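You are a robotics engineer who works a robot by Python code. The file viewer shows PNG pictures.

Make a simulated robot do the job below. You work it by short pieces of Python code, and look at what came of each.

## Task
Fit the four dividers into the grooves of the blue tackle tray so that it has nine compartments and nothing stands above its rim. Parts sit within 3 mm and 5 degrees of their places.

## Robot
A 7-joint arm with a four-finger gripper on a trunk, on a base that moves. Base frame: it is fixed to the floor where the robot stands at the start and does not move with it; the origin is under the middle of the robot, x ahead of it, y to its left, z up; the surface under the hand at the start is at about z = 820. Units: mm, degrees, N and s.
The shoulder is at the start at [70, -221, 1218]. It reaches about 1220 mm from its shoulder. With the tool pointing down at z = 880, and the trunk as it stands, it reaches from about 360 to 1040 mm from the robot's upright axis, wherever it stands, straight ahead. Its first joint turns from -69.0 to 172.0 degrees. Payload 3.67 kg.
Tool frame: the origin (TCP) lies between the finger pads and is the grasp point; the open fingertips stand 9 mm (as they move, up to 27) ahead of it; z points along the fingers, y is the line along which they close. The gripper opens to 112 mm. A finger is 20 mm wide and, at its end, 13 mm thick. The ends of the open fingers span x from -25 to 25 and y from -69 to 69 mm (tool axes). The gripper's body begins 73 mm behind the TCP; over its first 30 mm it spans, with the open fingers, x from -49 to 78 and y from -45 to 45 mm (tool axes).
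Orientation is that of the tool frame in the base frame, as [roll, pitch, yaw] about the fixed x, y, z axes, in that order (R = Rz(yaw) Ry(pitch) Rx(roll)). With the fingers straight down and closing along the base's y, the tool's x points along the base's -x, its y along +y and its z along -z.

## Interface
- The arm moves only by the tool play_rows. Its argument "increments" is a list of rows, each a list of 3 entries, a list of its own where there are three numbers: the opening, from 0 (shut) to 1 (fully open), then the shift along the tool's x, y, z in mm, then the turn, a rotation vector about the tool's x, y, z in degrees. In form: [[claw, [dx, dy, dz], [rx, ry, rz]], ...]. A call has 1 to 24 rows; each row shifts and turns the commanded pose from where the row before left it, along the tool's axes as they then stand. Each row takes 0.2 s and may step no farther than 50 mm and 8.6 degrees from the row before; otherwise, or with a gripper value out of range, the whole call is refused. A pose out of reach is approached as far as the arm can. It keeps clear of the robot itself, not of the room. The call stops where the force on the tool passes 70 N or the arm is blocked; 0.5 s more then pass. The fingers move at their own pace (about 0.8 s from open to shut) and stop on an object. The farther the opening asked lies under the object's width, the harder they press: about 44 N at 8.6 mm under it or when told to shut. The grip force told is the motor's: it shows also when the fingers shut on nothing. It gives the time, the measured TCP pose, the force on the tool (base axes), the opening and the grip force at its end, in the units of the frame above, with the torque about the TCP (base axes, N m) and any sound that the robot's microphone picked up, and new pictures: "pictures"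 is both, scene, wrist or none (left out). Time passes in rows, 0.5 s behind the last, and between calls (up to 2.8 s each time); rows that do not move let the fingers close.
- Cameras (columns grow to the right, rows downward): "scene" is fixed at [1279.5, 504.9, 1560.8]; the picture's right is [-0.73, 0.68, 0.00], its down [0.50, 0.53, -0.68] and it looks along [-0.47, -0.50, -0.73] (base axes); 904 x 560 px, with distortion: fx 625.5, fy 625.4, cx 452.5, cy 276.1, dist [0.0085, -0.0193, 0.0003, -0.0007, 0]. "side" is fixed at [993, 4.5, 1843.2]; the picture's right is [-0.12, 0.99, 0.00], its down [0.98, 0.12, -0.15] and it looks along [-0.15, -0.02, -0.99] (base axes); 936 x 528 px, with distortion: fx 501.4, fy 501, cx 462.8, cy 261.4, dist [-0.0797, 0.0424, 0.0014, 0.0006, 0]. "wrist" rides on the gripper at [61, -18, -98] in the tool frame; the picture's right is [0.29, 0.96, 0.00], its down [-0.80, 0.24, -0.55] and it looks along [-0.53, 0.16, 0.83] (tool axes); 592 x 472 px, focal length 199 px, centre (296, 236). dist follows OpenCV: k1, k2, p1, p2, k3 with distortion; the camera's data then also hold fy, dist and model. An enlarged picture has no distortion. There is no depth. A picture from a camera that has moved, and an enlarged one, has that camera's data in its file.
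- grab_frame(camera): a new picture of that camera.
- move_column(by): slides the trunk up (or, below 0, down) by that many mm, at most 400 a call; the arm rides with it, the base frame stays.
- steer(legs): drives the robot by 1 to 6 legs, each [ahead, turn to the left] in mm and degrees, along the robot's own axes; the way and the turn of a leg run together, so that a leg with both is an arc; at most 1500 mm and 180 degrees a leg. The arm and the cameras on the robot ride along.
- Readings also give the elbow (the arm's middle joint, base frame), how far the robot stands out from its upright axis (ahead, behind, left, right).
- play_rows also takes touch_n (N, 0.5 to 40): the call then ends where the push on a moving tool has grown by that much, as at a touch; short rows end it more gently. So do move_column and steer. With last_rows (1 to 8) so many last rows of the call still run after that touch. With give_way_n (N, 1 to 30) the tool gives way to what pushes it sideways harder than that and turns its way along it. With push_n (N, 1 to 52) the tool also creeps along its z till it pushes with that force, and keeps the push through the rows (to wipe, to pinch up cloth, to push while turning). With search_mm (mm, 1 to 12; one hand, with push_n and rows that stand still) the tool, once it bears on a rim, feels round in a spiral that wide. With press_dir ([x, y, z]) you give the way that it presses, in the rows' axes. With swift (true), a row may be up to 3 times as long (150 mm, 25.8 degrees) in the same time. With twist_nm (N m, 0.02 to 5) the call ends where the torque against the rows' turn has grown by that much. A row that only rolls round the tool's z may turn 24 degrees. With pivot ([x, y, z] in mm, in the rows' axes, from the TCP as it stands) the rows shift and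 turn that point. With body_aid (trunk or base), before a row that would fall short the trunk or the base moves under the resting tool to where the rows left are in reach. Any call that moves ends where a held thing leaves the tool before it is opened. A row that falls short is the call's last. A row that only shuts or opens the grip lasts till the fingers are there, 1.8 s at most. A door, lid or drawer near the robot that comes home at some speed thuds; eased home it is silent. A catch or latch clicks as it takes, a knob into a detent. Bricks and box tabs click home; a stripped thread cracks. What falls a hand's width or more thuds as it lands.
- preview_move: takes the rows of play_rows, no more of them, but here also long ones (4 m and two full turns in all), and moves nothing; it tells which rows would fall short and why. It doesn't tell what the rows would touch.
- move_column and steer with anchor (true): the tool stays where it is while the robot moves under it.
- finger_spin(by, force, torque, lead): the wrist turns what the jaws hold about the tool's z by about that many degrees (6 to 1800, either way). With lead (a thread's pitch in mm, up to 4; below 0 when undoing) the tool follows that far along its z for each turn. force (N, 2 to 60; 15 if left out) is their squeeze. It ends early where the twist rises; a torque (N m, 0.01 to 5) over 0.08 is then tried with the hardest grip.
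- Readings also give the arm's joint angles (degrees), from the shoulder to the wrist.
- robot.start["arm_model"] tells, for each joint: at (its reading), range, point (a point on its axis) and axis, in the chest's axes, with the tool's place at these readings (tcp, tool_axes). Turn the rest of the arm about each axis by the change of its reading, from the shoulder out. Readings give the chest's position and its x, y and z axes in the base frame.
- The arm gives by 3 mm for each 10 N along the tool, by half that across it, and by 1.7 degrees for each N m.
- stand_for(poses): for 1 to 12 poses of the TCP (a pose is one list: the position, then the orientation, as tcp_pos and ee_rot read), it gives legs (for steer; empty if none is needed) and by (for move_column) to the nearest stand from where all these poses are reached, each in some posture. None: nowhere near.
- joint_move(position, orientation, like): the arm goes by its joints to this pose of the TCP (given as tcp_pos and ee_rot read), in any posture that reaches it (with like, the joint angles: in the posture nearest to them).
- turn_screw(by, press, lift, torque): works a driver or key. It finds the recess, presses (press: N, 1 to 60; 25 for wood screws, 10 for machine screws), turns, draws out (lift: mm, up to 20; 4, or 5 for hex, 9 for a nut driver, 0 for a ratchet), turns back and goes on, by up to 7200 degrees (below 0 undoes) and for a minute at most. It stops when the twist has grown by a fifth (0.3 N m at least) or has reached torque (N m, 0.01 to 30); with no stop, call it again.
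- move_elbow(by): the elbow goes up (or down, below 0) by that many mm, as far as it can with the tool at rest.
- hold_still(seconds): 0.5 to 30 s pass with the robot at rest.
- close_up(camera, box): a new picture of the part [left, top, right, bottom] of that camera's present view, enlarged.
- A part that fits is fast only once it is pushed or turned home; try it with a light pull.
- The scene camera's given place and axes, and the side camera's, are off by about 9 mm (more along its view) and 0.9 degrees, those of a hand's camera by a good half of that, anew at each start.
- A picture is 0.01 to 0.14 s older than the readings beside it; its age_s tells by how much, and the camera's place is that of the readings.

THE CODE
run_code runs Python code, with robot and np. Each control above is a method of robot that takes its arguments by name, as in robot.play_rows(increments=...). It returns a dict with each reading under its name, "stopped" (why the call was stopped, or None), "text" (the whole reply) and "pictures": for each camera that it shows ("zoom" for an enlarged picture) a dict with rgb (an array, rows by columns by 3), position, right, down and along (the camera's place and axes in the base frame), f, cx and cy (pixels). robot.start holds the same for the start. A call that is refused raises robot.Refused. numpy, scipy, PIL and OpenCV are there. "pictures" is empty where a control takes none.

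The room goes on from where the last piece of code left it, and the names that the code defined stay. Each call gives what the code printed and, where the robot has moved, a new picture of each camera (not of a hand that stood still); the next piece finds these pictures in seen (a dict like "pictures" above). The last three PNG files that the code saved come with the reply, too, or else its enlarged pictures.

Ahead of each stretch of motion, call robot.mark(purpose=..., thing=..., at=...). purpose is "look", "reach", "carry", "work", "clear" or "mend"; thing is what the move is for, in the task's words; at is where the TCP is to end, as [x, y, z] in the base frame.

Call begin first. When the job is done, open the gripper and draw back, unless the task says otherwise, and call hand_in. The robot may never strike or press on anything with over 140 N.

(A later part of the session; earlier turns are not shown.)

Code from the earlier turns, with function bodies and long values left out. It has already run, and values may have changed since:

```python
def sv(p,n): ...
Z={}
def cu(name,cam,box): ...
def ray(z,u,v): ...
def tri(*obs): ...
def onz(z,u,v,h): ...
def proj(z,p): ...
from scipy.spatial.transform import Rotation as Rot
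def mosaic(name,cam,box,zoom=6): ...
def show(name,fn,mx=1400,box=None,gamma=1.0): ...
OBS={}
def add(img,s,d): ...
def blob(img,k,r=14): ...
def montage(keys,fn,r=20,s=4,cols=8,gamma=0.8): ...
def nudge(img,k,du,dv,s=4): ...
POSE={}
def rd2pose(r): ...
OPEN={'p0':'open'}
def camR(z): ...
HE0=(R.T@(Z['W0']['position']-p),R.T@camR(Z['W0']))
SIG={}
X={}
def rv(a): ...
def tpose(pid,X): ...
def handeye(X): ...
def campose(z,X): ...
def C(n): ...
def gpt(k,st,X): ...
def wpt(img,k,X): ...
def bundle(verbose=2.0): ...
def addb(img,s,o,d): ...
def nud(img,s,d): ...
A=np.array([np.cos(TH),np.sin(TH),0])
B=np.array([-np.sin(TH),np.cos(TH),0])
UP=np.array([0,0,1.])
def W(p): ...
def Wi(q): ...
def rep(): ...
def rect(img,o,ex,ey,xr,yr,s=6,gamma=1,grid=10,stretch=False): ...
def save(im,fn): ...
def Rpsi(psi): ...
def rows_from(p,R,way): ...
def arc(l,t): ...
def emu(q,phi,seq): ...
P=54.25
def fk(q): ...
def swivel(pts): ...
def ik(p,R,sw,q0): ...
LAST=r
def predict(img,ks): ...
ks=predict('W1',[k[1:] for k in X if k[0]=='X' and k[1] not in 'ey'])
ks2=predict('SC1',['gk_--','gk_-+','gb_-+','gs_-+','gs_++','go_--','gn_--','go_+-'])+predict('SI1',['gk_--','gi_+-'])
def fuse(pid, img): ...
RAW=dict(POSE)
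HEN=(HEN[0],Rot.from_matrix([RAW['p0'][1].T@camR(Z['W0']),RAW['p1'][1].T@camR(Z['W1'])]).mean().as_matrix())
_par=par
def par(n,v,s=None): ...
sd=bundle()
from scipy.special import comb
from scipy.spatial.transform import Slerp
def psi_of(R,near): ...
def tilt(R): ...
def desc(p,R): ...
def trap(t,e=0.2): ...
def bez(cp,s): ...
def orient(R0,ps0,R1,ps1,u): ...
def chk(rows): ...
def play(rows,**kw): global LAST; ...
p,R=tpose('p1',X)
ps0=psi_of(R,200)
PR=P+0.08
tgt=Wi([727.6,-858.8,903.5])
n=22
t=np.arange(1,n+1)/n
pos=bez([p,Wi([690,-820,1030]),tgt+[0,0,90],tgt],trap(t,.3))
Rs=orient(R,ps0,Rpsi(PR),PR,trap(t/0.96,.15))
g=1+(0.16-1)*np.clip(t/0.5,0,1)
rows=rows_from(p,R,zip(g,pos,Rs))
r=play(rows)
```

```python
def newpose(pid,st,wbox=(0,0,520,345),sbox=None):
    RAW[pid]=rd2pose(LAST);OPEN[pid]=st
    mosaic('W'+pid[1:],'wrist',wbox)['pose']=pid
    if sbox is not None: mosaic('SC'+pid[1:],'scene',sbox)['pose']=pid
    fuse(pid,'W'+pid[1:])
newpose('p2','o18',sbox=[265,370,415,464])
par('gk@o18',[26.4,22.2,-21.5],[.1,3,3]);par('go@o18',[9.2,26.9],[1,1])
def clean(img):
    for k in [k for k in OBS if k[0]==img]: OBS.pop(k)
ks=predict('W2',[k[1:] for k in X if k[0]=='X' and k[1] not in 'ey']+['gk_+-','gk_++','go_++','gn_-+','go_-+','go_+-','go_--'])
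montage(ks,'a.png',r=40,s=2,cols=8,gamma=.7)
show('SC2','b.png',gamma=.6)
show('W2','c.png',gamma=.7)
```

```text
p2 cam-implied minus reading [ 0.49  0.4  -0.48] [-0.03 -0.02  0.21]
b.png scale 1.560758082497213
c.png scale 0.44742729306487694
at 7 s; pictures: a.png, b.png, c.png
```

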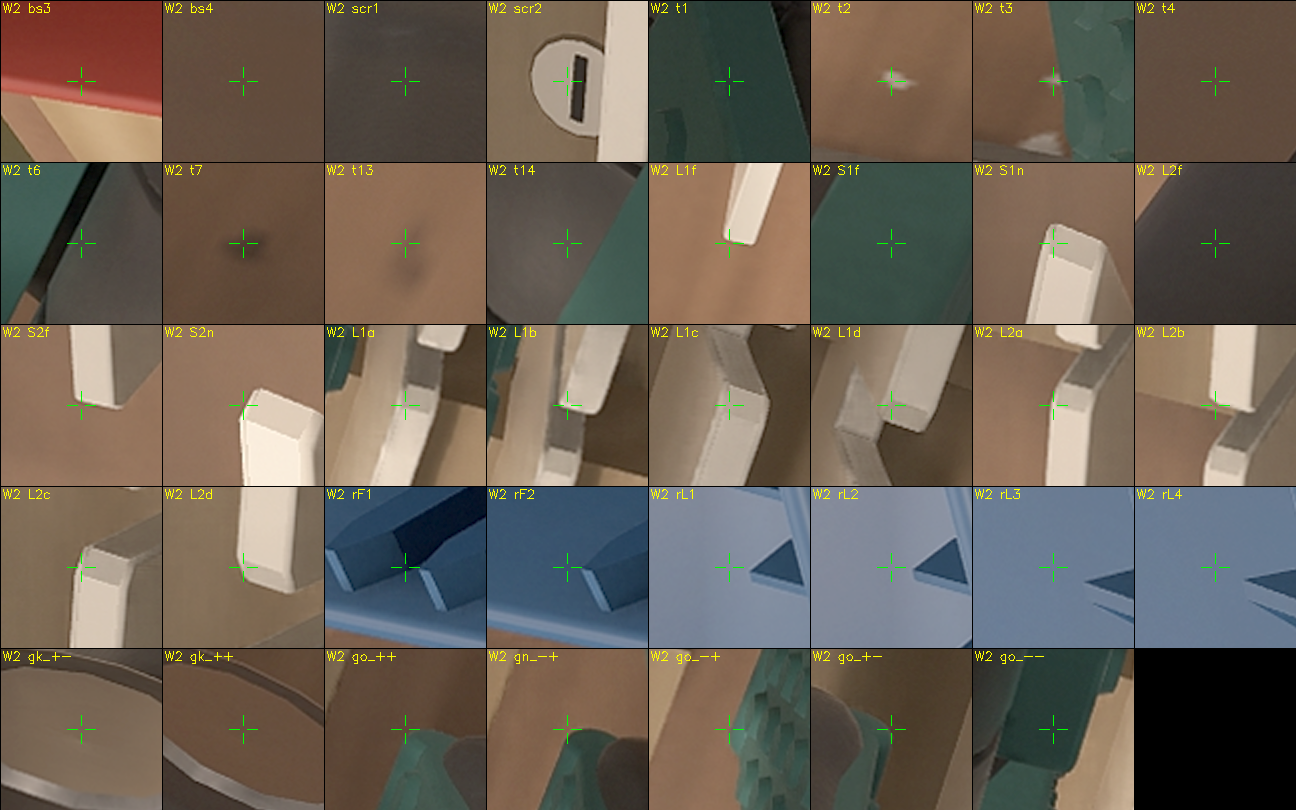

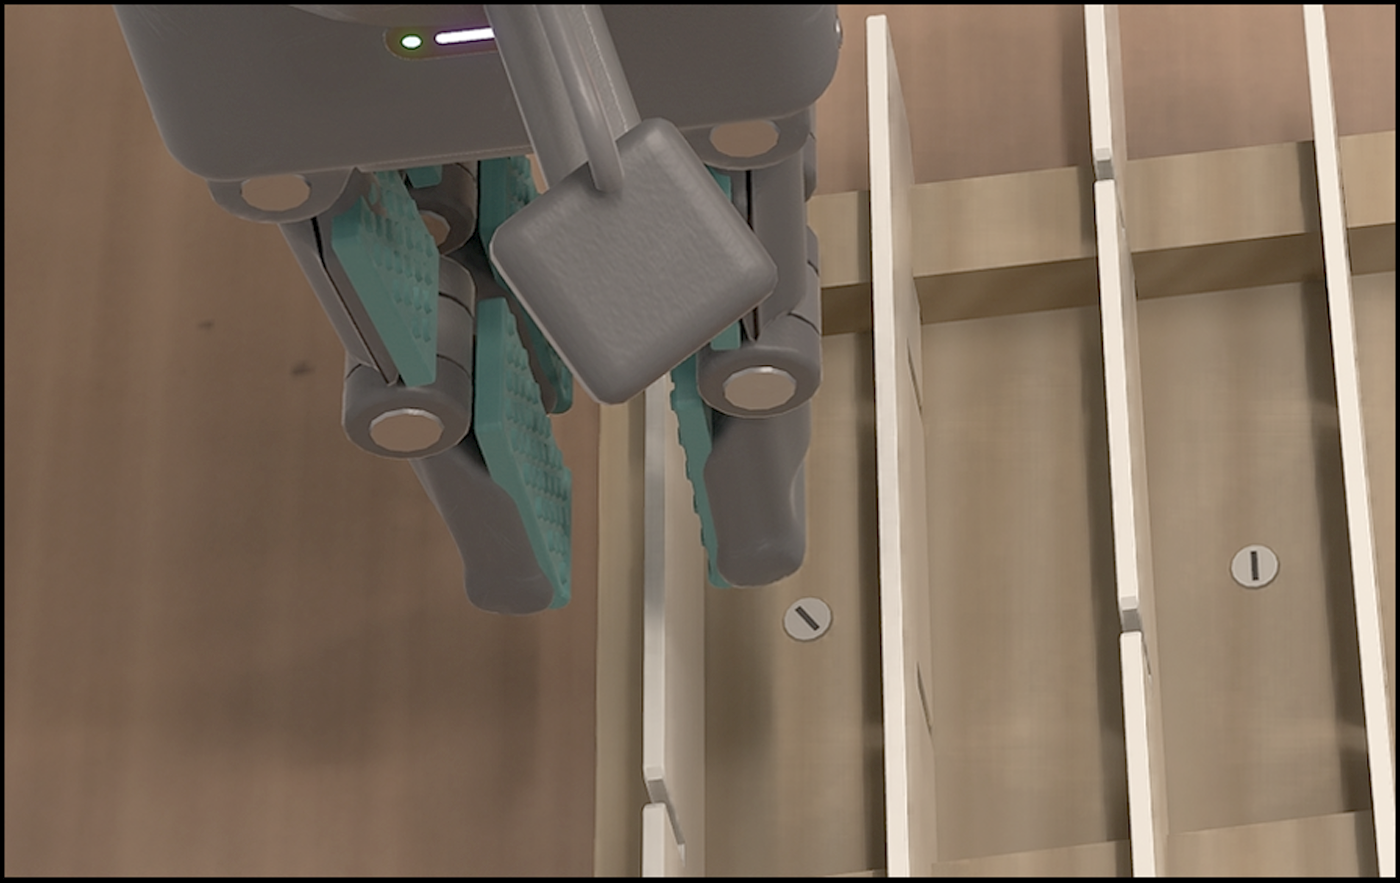

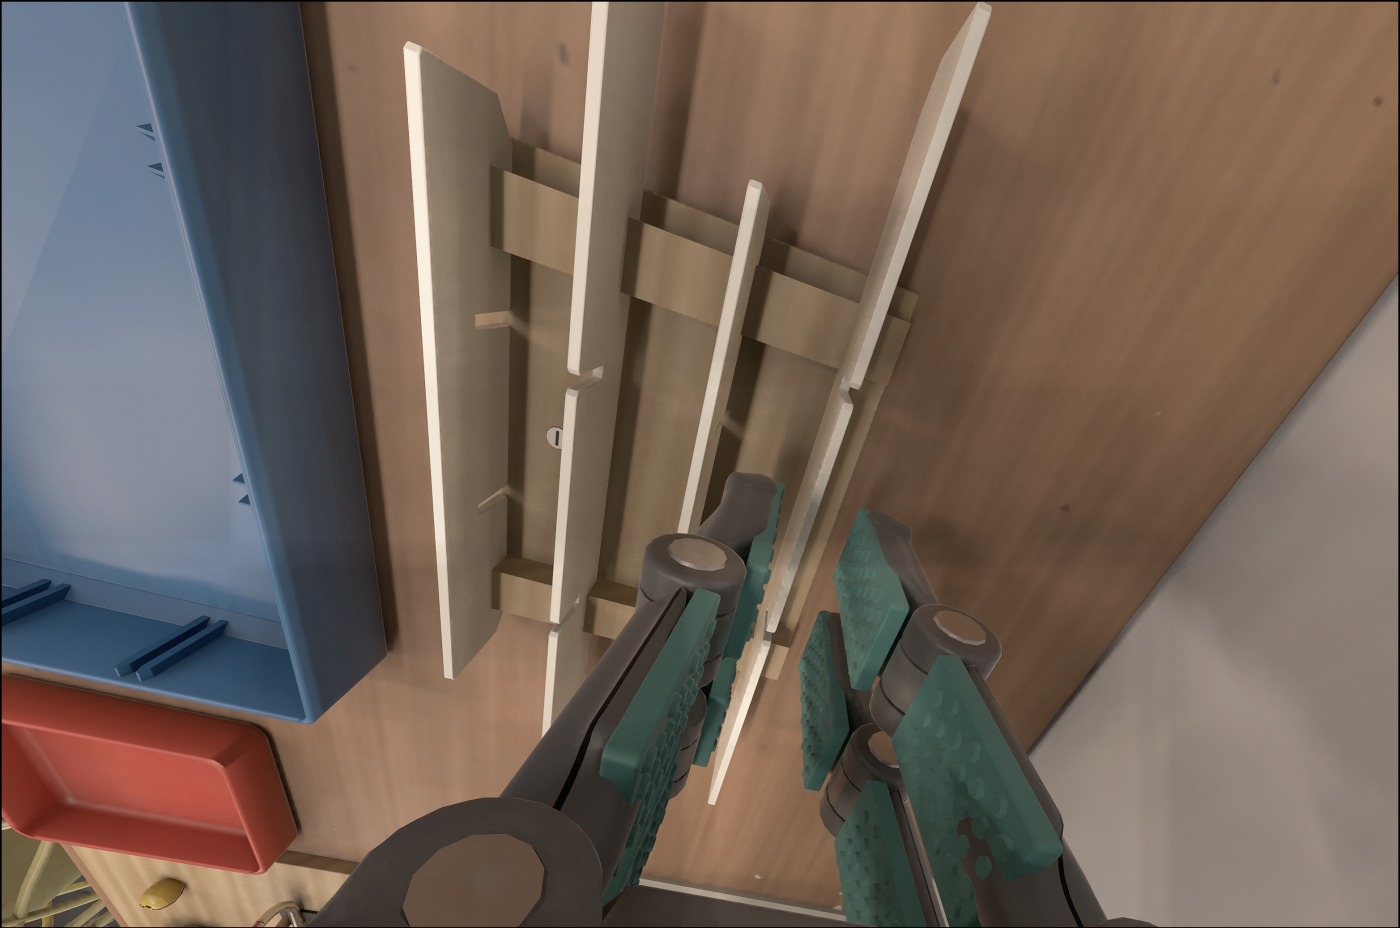

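```python
def keep(img,s,d):
    for k in [k for k in OBS if k[0]==img and k[1] not in d]: OBS.pop(k)
    nud(img,s,d)
keep('W2',2,{'scr2':(12,7),'t2':(6,-1),'t7':(2,3),'t13':(3,22),'L1f':(10,-1),'S1n':(18,20),'S2f':(16,-2),'S2n':(30,27),'L1a':(11,8),'L1b':(13,4),'L1c':(15,7),'L1d':(19,-1),'L2a':(18,0),'L2b':(17,2),'L2c':(21,13),'L2d':(22,2),'rF1':(17,2),'rF2':(17,2),'rL1':(22,8),'rL2':(23,7),'rL3':(32,20),'rL4':(30,20),'gk_+-':(-8,-4),'gk_++':(-7,3)})
for k in OBS:
    if k[0]=='W2': SIG[k]=1.5 if k[1][0]!='g' else 3
SIG[('W2','t13')]=4
add('SC2',1.560758,{'gk_++':(406,431),'gk_+-':(759,389),'gb_++':(276,189),'gb_+-':(744,137)})
sd=bundle()
for n in X:
    if n[0]!='X' or n[1]=='s': print(n,X[n] if n!='fs' else X[n]*1000,sd[n])
rep();print(desc(*tpose('p2',X)))
montage([k for k in OBS if k[0]=='SC2'],'a.png',r=34,s=4,cols=4,gamma=.6)
montage([('W2','gk_+-'),('W2','gk_++')],'b.png',r=90,s=2,cols=2,gamma=.6)
```

```text
cost 41.5178456909784 n 218
  res W2 L1d [-2.3   2.97]
scene [ -7.45  -2.26 -15.32   0.66  -0.78   0.26] [1.01 0.75 1.99 0.03 0.06 0.06]
side [ 1.89 -0.85  5.47 -0.41 -0.26  0.02] [0.81 0.99 2.44 0.05 0.04 0.07]
wrist [ 2.67 -3.52 -3.49  0.12 -0.12 -0.55] [0.11 0.41 0.66 0.07 0.05 0.06]
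fs [-1.77  0.28 -0.65] [0. 0. 0.]
ztab [819.3] [0.87]
zbs [827.5] [0.87]
gb [ 26.22  27.82 -77.13] [0.2  0.1  0.72]
gs [ 18.97  40.85 -86.46] [0.12 0.18 0.72]
gk@open [ 26.36  68.94 -39.36] [0.18 0.15 0.71]
gi [3.58] [0.27]
go@open [56.02  9.  ] [0.19 0.66]
gx [24.59  5.25] [0.18 0.19]
Pp0 [ 0.01 -0.11 -0.44 -0.09 -0.05 -0.03] [0.61 0.61 0.47 0.06 0.08 0.07]
Xscr1 [1109.41   97.86  825.62] [0.56 0.56 0.93]
Xscr2 [1057.48  135.08  825.59] [0.53 0.55 0.89]
Pp1 [ 0.15 -0.26  0.22 -0.03 -0.08 -0.  ] [0.44 0.46 0.44 0.06 0.07 0.07]
gk@o18 [ 26.4   22.29 -21.51] [0.1  0.13 0.75]
go@o18 [ 9.2 26.9] [1. 1.]
Pp2 [-0.2   0.38  0.2  -0.    0.04 -0.04] [0.56 0.54 0.47 0.08 0.07 0.07]
L1f [ 617.39 -859.21  864.35]
L1n [ 837.63 -859.03  864.3 ]
S1f [ 651.89 -827.2   864.05]
S1n [ 802.58 -827.14  864.22]
L2f [ 617.17 -795.28  864.29]
L2n [ 837.52 -795.06  864.19]
S2f [ 651.62 -763.41  863.77]
S2n [ 802.49 -763.21  864.15]
L1a [ 696.84 -859.09  864.6 ]
L1b [ 702.12 -859.1   864.1 ]
L1c [ 769.65 -859.07  864.48]
L1d [ 775.05 -859.    864.13]
L2a [ 680.   -795.33  864.58]
L2b [ 684.96 -795.35  864.01]
L2c [ 752.46 -795.27  864.23]
L2d [ 757.87 -795.18  863.9 ]
rF1 [ 619.68 -661.78  861.29]
rF2 [ 619.69 -655.63  861.33]
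rF3 [ 619.56 -609.9   861.07]
rF4 [ 619.53 -603.73  861.15]
rN1 [ 835.15 -661.47  861.19]
rN2 [ 835.11 -655.29  861.13]
rN3 [ 834.96 -609.51  861.07]
rN4 [ 835.02 -603.3   861.09]
rL1 [ 696.48 -709.5   861.28]
rL2 [ 702.59 -709.5   861.31]
rL3 [ 769.33 -709.41  861.28]
rL4 [ 775.46 -709.44  861.29]
rR1 [ 696.25 -563.85  861.38]
rR2 [ 702.38 -563.8   861.42]
rR3 [ 769.05 -563.71  861.04]
rR4 [ 775.26 -563.74  861.26]
pos [ 726.83 -858.7   904.96] dpsi 0.32 tilt(a,b) [ 0.01 -0.07]
at 7 s; pictures: a.png, b.png
```

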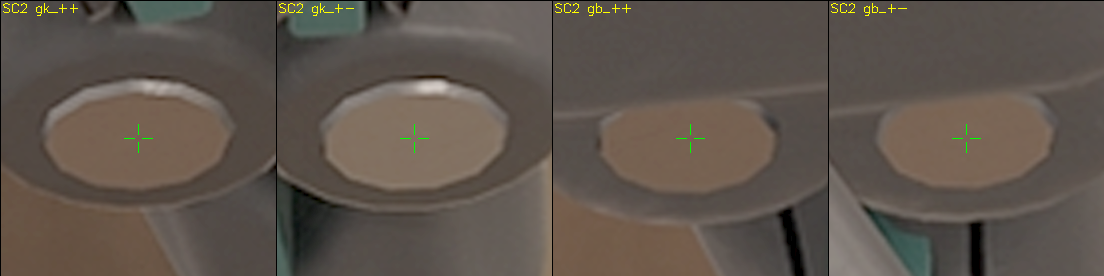

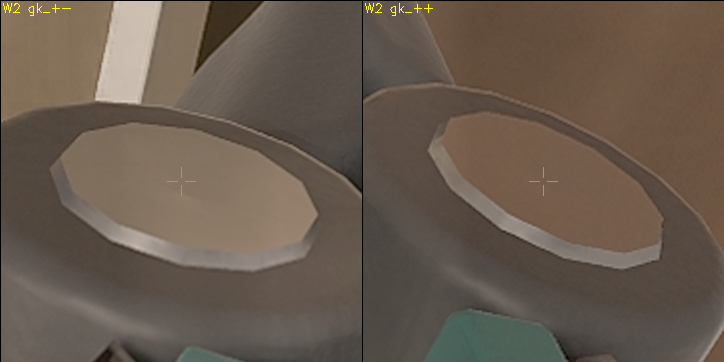

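```python
def line(p,R,q,S,n,g,e=.35):
    u=trap(np.arange(1,n+1)/n,e);sl=Slerp([0,1],Rot.from_matrix([R,S]))
    gs=g if np.ndim(g) else [g]*n
    return [(gg,p+(q-p)*x,sl(min(x,1)).as_matrix()) for gg,x in zip(gs,u)]
p,R=tpose('p2',X);PR=P+0.05;tgt=Wi([727.5,-859.1,872.])
way=line(p,R,tgt,Rpsi(PR),4,.16)+[(0,tgt,Rpsi(PR))]
rows=rows_from(p,R,way);rows[-1]=[0,[0,0,0],[0,0,0]];chk(rows)
robot.mark(purpose='reach',thing='first long divider',at=tgt.round(1).tolist())
r=play(rows)
newpose('p3','o3',sbox=[265,385,415,479])
par('gk@o3',[26.4,14.2,-23],[.1,3,3])
ks=predict('W3',[k[1:] for k in X if k[0]=='X' and k[1] not in 'ey']+['gk_+-','gk_++'])
montage(ks,'a.png',r=40,s=2,cols=8,gamma=.7)
show('SC3','b.png',gamma=.6)
show('W3','c.png',gamma=.7)
```

```text
5 rows; max step 12.0 mm 0.1 deg
time: 8.8 | opening: 2.9 | finger_force: 40.2 | joint angles: [116.4, 21.9, 20.1, 78.9, 140.1, 46.3, -12.4] | joints allow a turn about the tool's z of: [200.0, -170.0]
  read pos [ 727.05 -858.11  870.9 ] dpsi -0.15 tilt(a,b) [-0.  0.] F [-0.16 -1.84  0.6 ] T [-0.04 -0.03  0.09] elbow [ 378. -756. 1402.]
p3 cam-implied minus reading [ 2.21  0.31 -1.08] [ 0.01 -0.17  0.11]
b.png scale 1.560758082497213
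c.png scale 0.44742729306487694
at 9 s; pictures: scene, wrist, side, a.png, b.png, c.png
```

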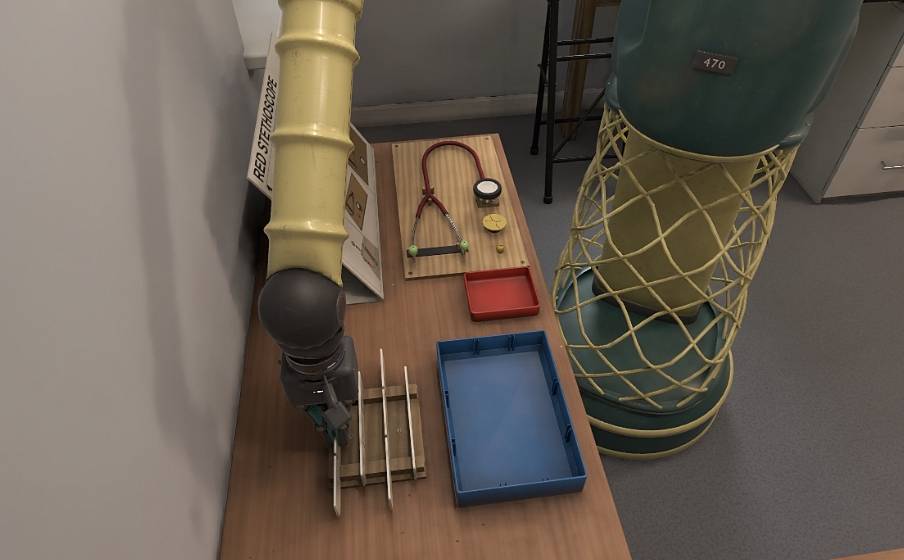

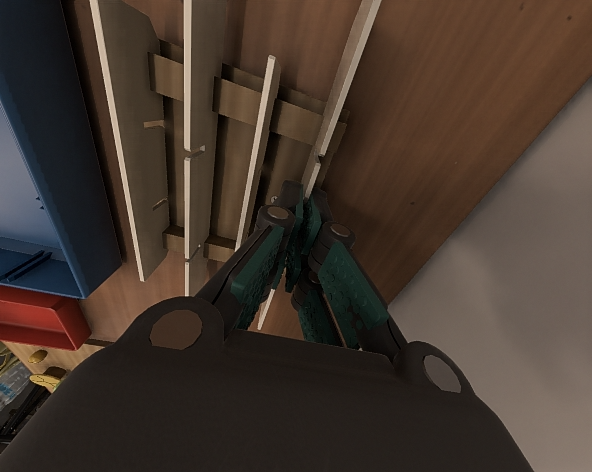

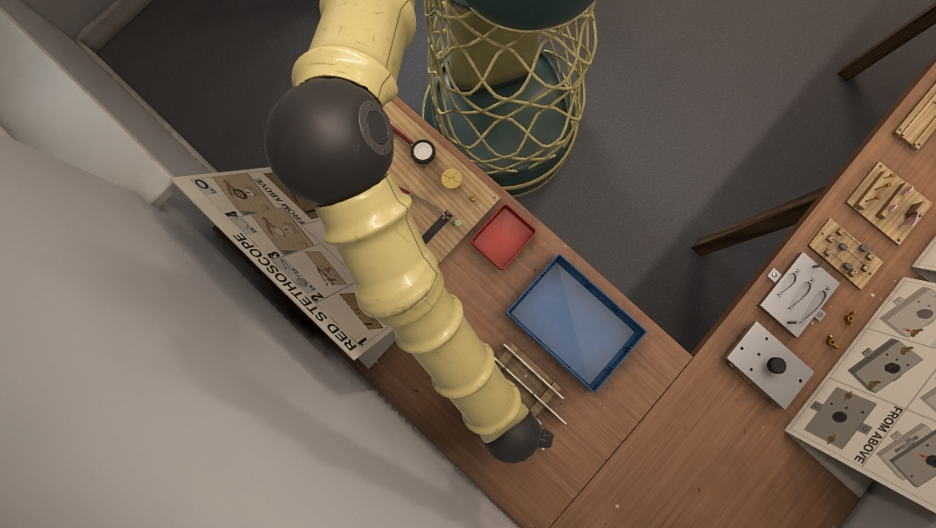

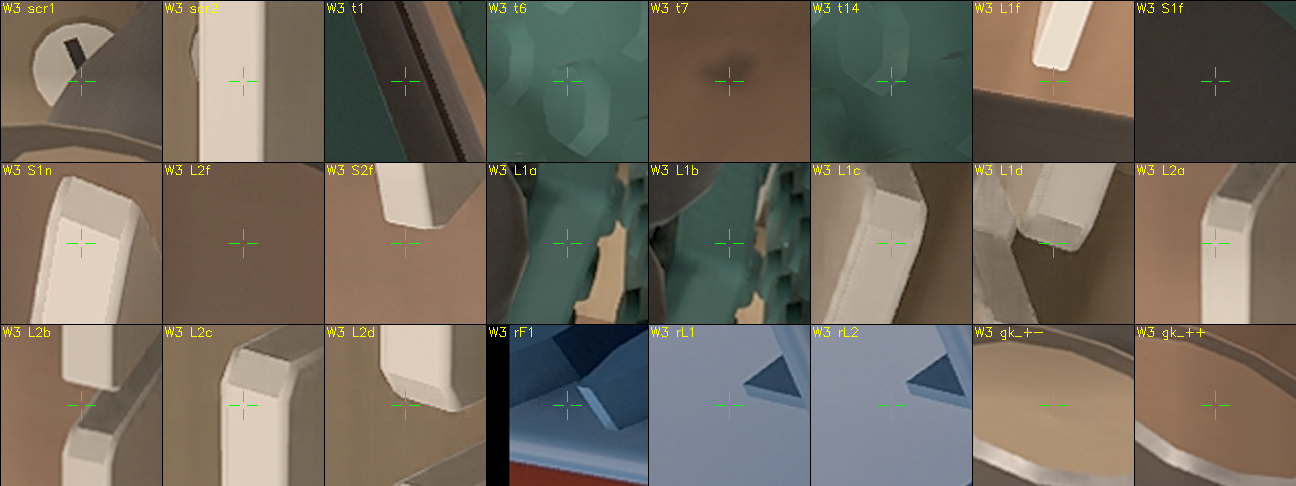

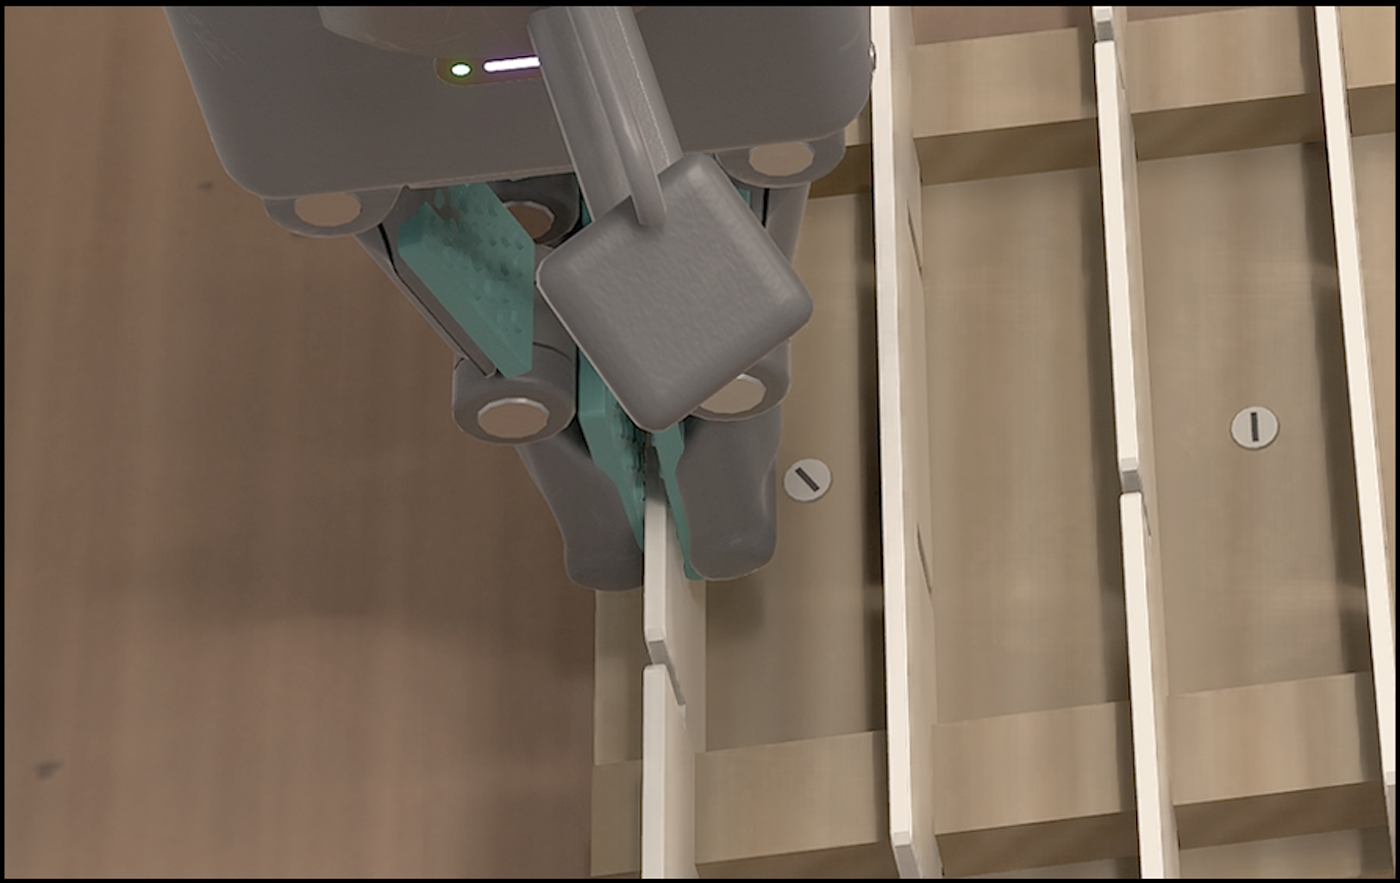

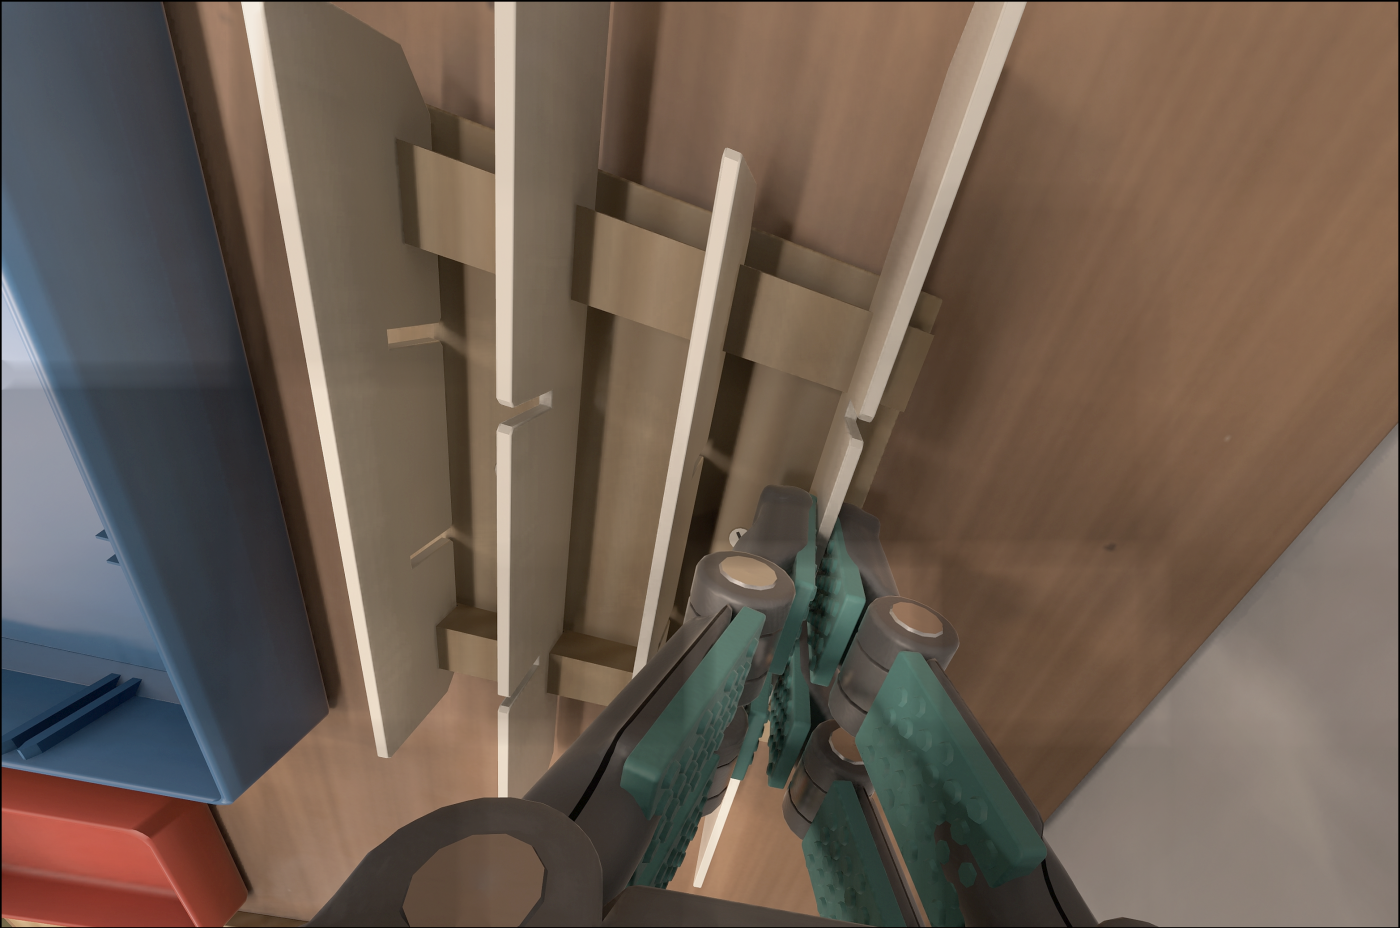

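```python
keep('W3',2,{'t7':(-2,-10),'L1f':(-3,-13),'S1n':(7,-17),'S2f':(4,-18),'L1c':(4,-16),'L1d':(5,-22),'L2a':(10,-15),'L2b':(8,-20),'L2c':(11,-14),'L2d':(14,-23),'rF1':(13,-17),'rL1':(15,-19),'rL2':(16,-21),'gk_+-':(4,2),'gk_++':(-9,3)})
for k in OBS:
    if k[0]=='W3': SIG[k]=2 if k[1][:2] not in('gk','L1') else 3
add('SC3',1.560758,{'gk_++':(513.5,419),'gb_++':(328,206.5),'gb_+-':(781,157)})
sd=bundle();print(desc(*tpose('p3',X)),X['gk@o3'],X['ztab'])
def XW(*ks): return np.mean([W(X['X'+k]) for k in ks],0)
def ang(a,b): d=b-a;return (np.degrees(np.arctan2(d[1],d[0]))+45)%90-45
print('L1',XW('L1f','L1n'),ang(XW('L1f'),XW('L1n')))
def grooves():
    G={}
    for n,(a,b) in dict(G1=(('rF1','rF2'),('rN1','rN2')),G2=(('rF3','rF4'),('rN3','rN4')),H1=(('rL1','rL2'),('rR1','rR2')),H2=(('rL3','rL4'),('rR3','rR4'))).items():
        G[n]=(XW(*a,*b),ang(XW(*a),XW(*b)));print(n,G[n])
    return G
G=grooves()
print('rim',W(tri((C('sc_tray') if 'cam' in Z['sc_tray'] else C('SC0'),1200+1160/1.238938,1230+1115/1.238938),(C('SI0'),1090/.485269,809/.485269))[0]))
```

```text
cost 46.6734766018023 n 236
  res W2 L1d [-2.28  2.45]
pos [ 727.57 -858.93  870.87] dpsi -0.05 tilt(a,b) [-0.05  0.01] [ 26.4   13.98 -23.07] [819.01]
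L1 [ 727.75 -859.17  864.1 ] 0.041289898325082675
G1 (array([ 727.64, -658.48,  860.98]), np.float64(0.08736132456753865))
G2 (array([ 727.51, -606.5 ,  860.84]), np.float64(0.10540783001778209))
H1 (array([ 699.65, -636.57,  861.07]), np.float64(0.08964017955352688))
H2 (array([ 772.54, -636.49,  860.97]), np.float64(0.09387175464883057))
rim [ 839.61 -558.71  863.24]
at 9 s; pictures: none, as the robot has not moved
```

```python
def carry_path(p,R,ps0,q,S,ps1,n,zc,up,g=0,turn=(0.0,1.0),via=None,dn=8):
    # straight up by `up`, a rounded arc at height zc, straight down by dn
    a=p+[0,0,up];b=q+[0,0,dn];h=lambda x:np.array([x[0],x[1],zc])
    cp=[a,h(a),h(a)]+([via,via] if via is not None else [])+[h(b),h(b),b]
    c=np.vstack([np.linspace(p,a,30)[:-1],bez(cp,np.linspace(0,1,300)),np.linspace(b,q,10)[1:]])
    L=np.r_[0,np.cumsum(np.linalg.norm(np.diff(c,axis=0),axis=1))];t=np.arange(1,n+1)/n;s=trap(t,.25)*L[-1]
    pos=np.stack([np.interp(s,L,c[:,j]) for j in range(3)],1)
    Rs=orient(R,ps0,S,ps1,trap((t-turn[0])/(turn[1]-turn[0]),.15))
    return list(zip(g if np.ndim(g) else [g]*n,pos,Rs))
p,R=tpose('p3',X);tgt=Wi([727.5,-658.4,915.])
way=carry_path(p,R,psi_of(R,P),tgt,Rpsi(P+.08),P+.08,14,945,25,turn=(.3,.9))
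for g,q,S in way: print(W(q))
rows=rows_from(p,R,way);chk(rows);print(robot.preview_move(increments=rows)['text'])
robot.mark(purpose='carry',thing='first long divider',at=Wi([727.5,-658.4,868]).round(1).tolist())
r=play(rows)
newpose('p4','o3',sbox=[425,325,575,510])
ks=predict('W4',[k[1:] for k in X if k[0]=='X' and k[1] not in 'ey' and k[1:3]!='L1'])
montage(ks,'a.png',r=40,s=2,cols=8,gamma=.7)
show('SC4','b.png',gamma=.6)
show('W4','c.png',gamma=.7)
```

```text
[ 727.57 -858.93  874.55]
[ 727.57 -858.93  885.58]
[ 727.57 -858.85  903.98]
[ 727.56 -850.47  926.52]
[ 727.56 -827.    936.52]
[ 727.55 -801.55  940.38]
[ 727.54 -775.87  942.19]
[ 727.53 -750.12  942.92]
[ 727.52 -724.37  942.84]
[ 727.51 -698.64  941.78]
[ 727.51 -674.01  938.77]
[ 727.5  -659.02  929.66]
[ 727.5  -658.4   918.68]
[ 727.5 -658.4  915. ]
14 rows; max step 25.8 mm 0.0 deg
every row is in reach
time: 11.9 | opening: 2.9 | finger_force: 40.4 | joint angles: [126.8, 10.5, 20.5, 98.4, 141.4, 37.8, 5.0] | joints allow a turn about the tool's z of: [180.0, -190.0]
  read pos [ 727.93 -656.51  914.3 ] dpsi -0.15 tilt(a,b) [0.1 0.1] F [-0.84  0.14 -1.  ] T [0.01 0.02 0.01] elbow [ 412. -660. 1498.]
p4 cam-implied minus reading [0.18 0.93 0.07] [ 0.15 -0.15  0.05]
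b.png scale 1.2601260126012601
c.png scale 0.44742729306487694
at 12 s; pictures: scene, wrist, side, a.png, b.png, c.png
```

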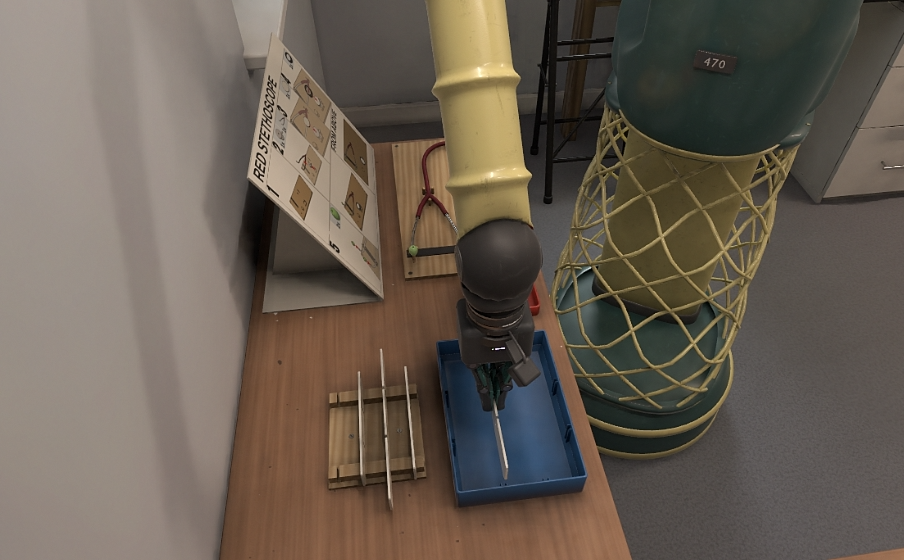

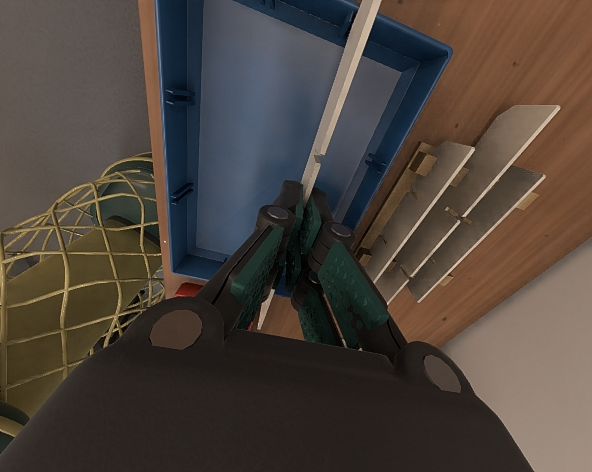

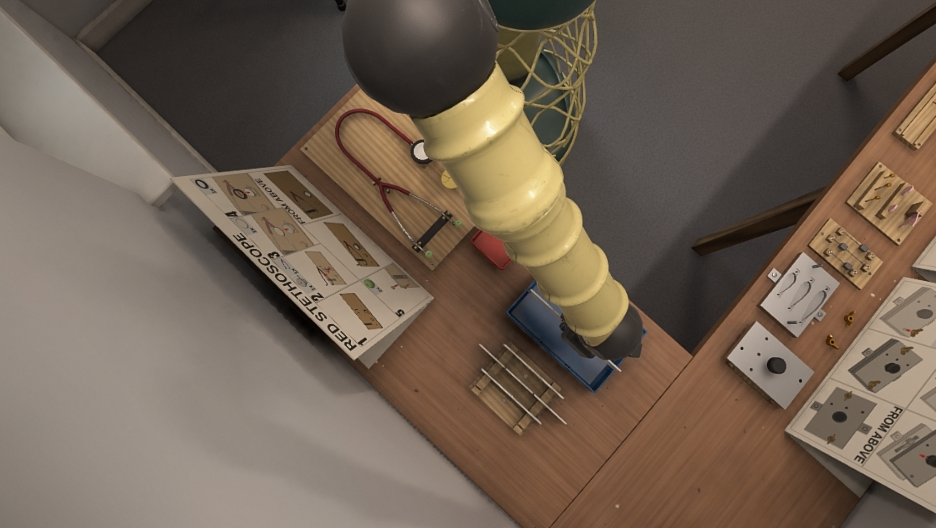

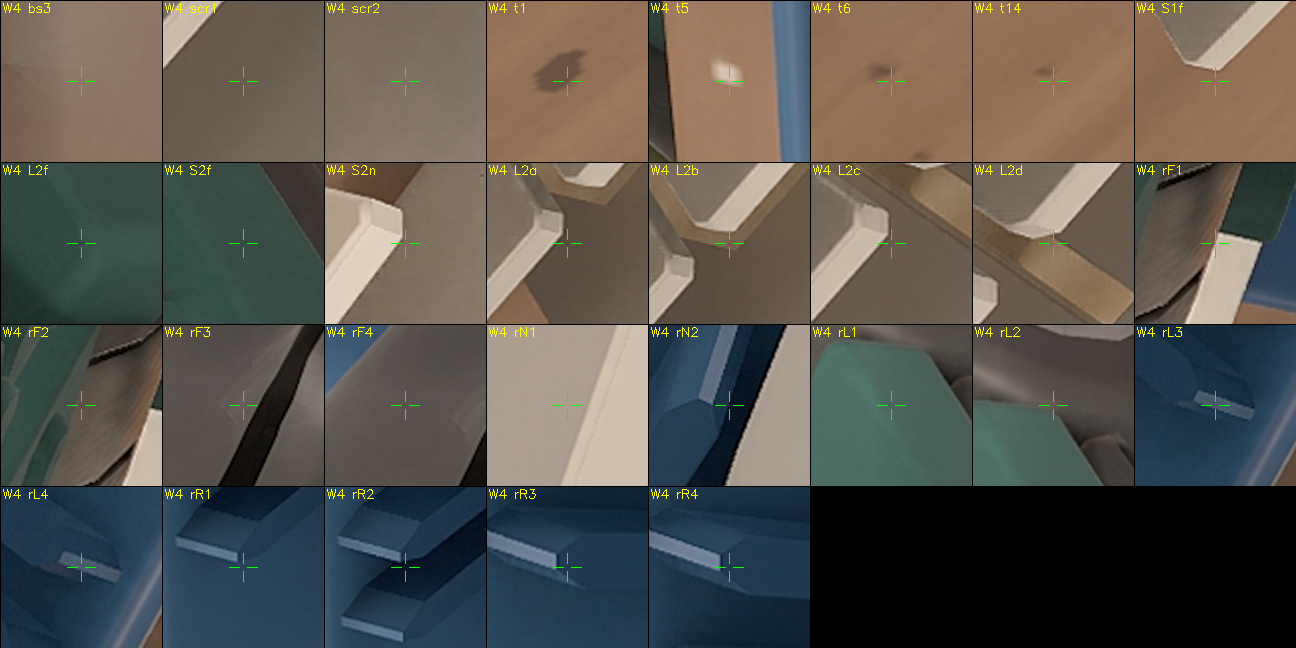

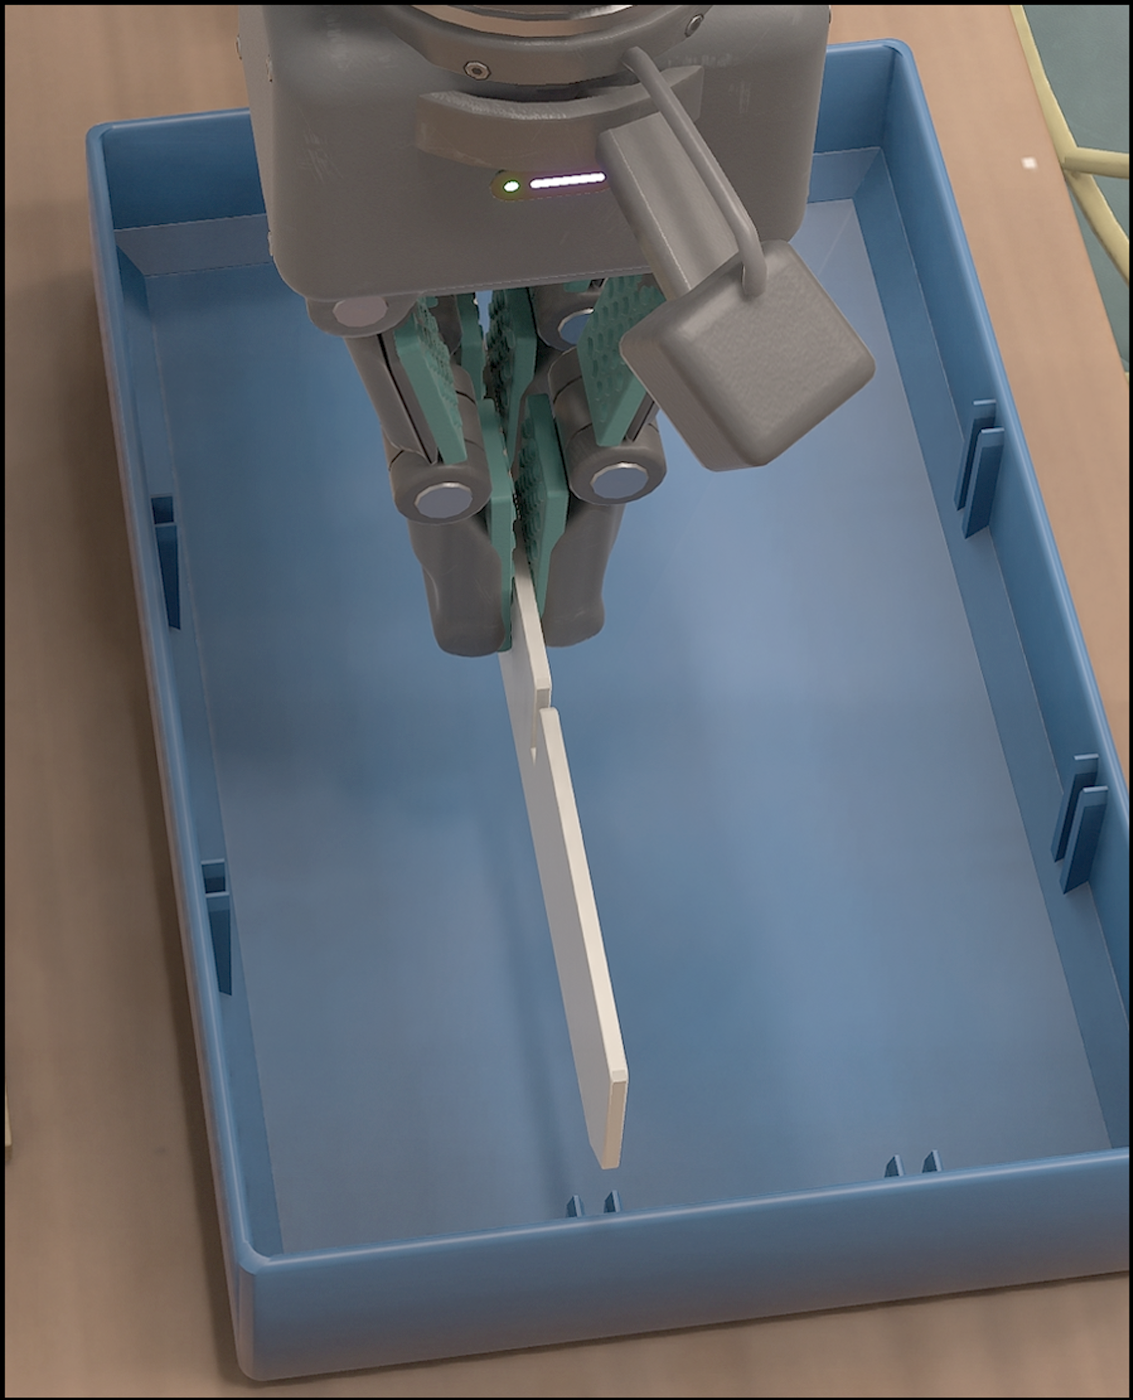

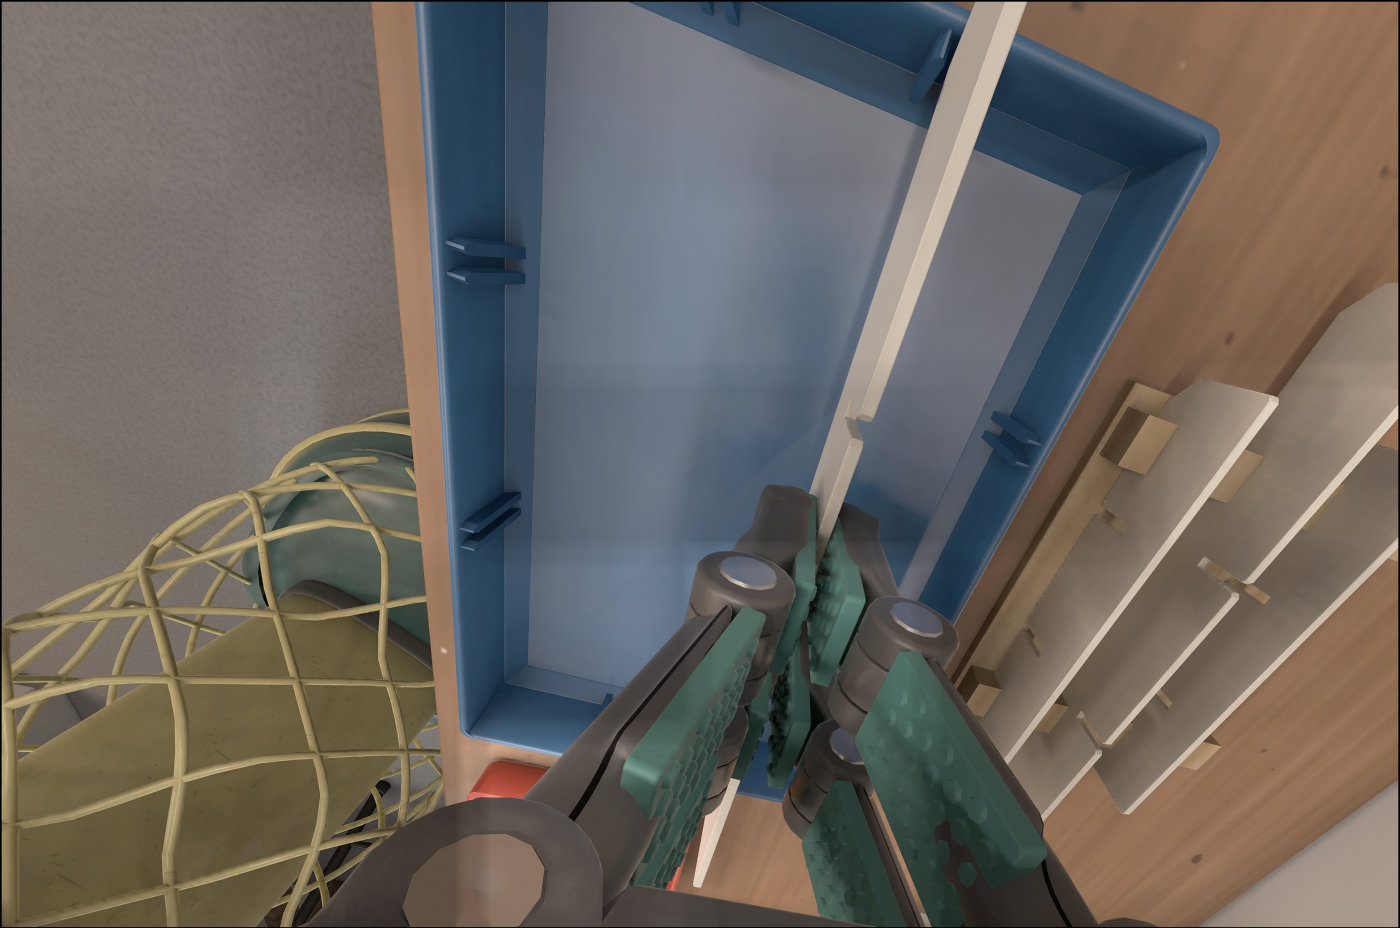

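```python
keep('W4',2,{'t1':(-8,-10),'t5':(-2,-9),'t6':(-10,-10),'t14':(-9,-10),'S1f':(-8,-14),'S2n':(-17,-11),'L2a':(-17,-12),'L2b':(-14,-14),'L2c':(-17,-13),'L2d':(-13,-11),'rN2':(-21,-3),'rL3':(-18,-10),'rL4':(-21,-10),'rR1':(-6,-11),'rR2':(-4,-10),'rR3':(-11,-7),'rR4':(-8,-6)})
for k in OBS:
    if k[0]=='W4': SIG[k]=1.3
add('SC4',1.260126,{'gk_++':(443.5,500),'gk_+-':(620,481),'gb_++':(359,309)})
mosaic('SI4','side',[500,275,656,395])
def held(pid,pg,src,imgs):
    p,R=tpose(pid,X);p0,R0=tpose(pg,X);o=[]
    for k in src:
        q=p+R@R0.T@(X['X'+k]-p0);n='D'+pid[1:]+k[2:]
        for i in imgs:
            uv=proj(C(i),q);H,Wd=Z[i]['rgb'].shape[:2]
            if 10<uv[0]<Wd-10 and 10<uv[1]<H-10: OBS[(i,n)]=uv;o.append((i,n));SIG[(i,n)]=2 if i[0]=='W' else .8
    return o
sd=bundle();print(desc(*tpose('p4',X)));G=grooves()
ks=held('p4','p3',['L1f','L1n','L1c'],['SI4','SC4','W4']);montage(ks,'a.png',r=16,s=6,cols=4,gamma=.8)
```

```text
cost 54.33519544747436 n 256
  res W2 L1d [-2.24  2.52]
pos [ 728.32 -656.94  915.1 ] dpsi -0.16 tilt(a,b) [0.11 0.03]
G1 (array([ 727.69, -658.22,  860.77]), np.float64(0.10091734311245659))
G2 (array([ 727.54, -606.2 ,  860.62]), np.float64(0.12681933418987512))
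H1 (array([ 699.69, -636.3 ,  860.85]), np.float64(0.11218915631297932))
H2 (array([ 772.6 , -636.16,  860.75]), np.float64(0.10566887826882976))
at 12 s; pictures: a.png
```

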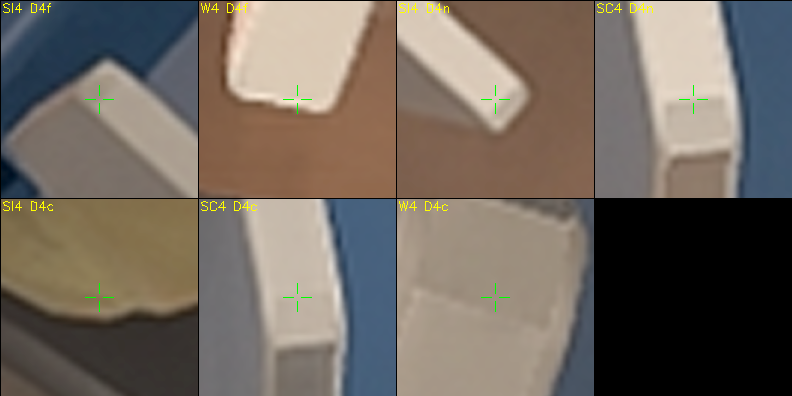

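```python
OBS.pop(('SI4','D4c'))
for a in [('SI4','D4f',4,-13),('W4','D4f',-16,4),('SI4','D4n',4,-1),('SC4','D4n',1,1),('SC4','D4c',0,3),('W4','D4c',-12,10)]: nudge(*a,6)
def T(k): 
    x,r_=tri(*[(C(i),*OBS[(i,kk)]) for i,kk in OBS if kk==k]);print(k,W(x),np.linalg.norm(r_[0]).round(2));return W(x)
f_,n_,c_=T('D4f'),T('D4n'),T('D4c');mid=(f_+n_)/2;an=ang(f_,n_);print(mid,an)
p,R=tpose('p4',X)
db=G['G1'][0][1]-mid[1];da=G['G1'][0][0]-(W(p)[0]+0.2);dps=G['G1'][1]-an;print(da,db,dps)
assert abs(db)<2.5 and abs(dps)<.6
S=Rpsi(psi_of(R,P)+dps);w0=W(p)+[da,db,0]
def ins_way(p,R,w,S,zs,g=0):
    way=line(p,R,Wi([w[0],w[1],zs[0]]),S,2,g,e=.01)
    return way+[(g,Wi([w[0],w[1],z]),S) for z in zs[1:]]
way=ins_way(p,R,w0,S,[906,902,898,894,889,884,879,875,872,870,868.5,867,865.5,864.5])
rows=rows_from(p,R,way);chk(rows)
r=play(rows,touch_n=7)
```

```text
D4f [ 618.   -656.55  908.51] 0.14
D4n [ 838.85 -657.2   908.43] 0.07
D4c [ 770.43 -657.16  907.88] 0.04
[ 728.42 -656.87  908.47] -0.16860415699520814
-0.833451515508159 -1.34497035181721 0.26952150010766474
15 rows; max step 5.0 mm 0.1 deg
time: 15.5 | opening: 2.9 | finger_force: 39.6 | joint angles: [123.1, 9.4, 19.2, 97.3, 140.6, 34.5, 4.9] | joints allow a turn about the tool's z of: [180.0, -190.0] | stopped in row 15: the force on the tool changed by as much as was asked; the commanded pose now lies on the row's line, as far along as the tool got
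  read pos [ 727.09 -658.6   869.4 ] dpsi 0.25 tilt(a,b) [0. 0.] F [-0.43  0.43  2.  ] T [ 0.01 -0.04 -0.02] elbow [ 429. -661. 1472.]
at 15 s; pictures: scene, wrist, side
```

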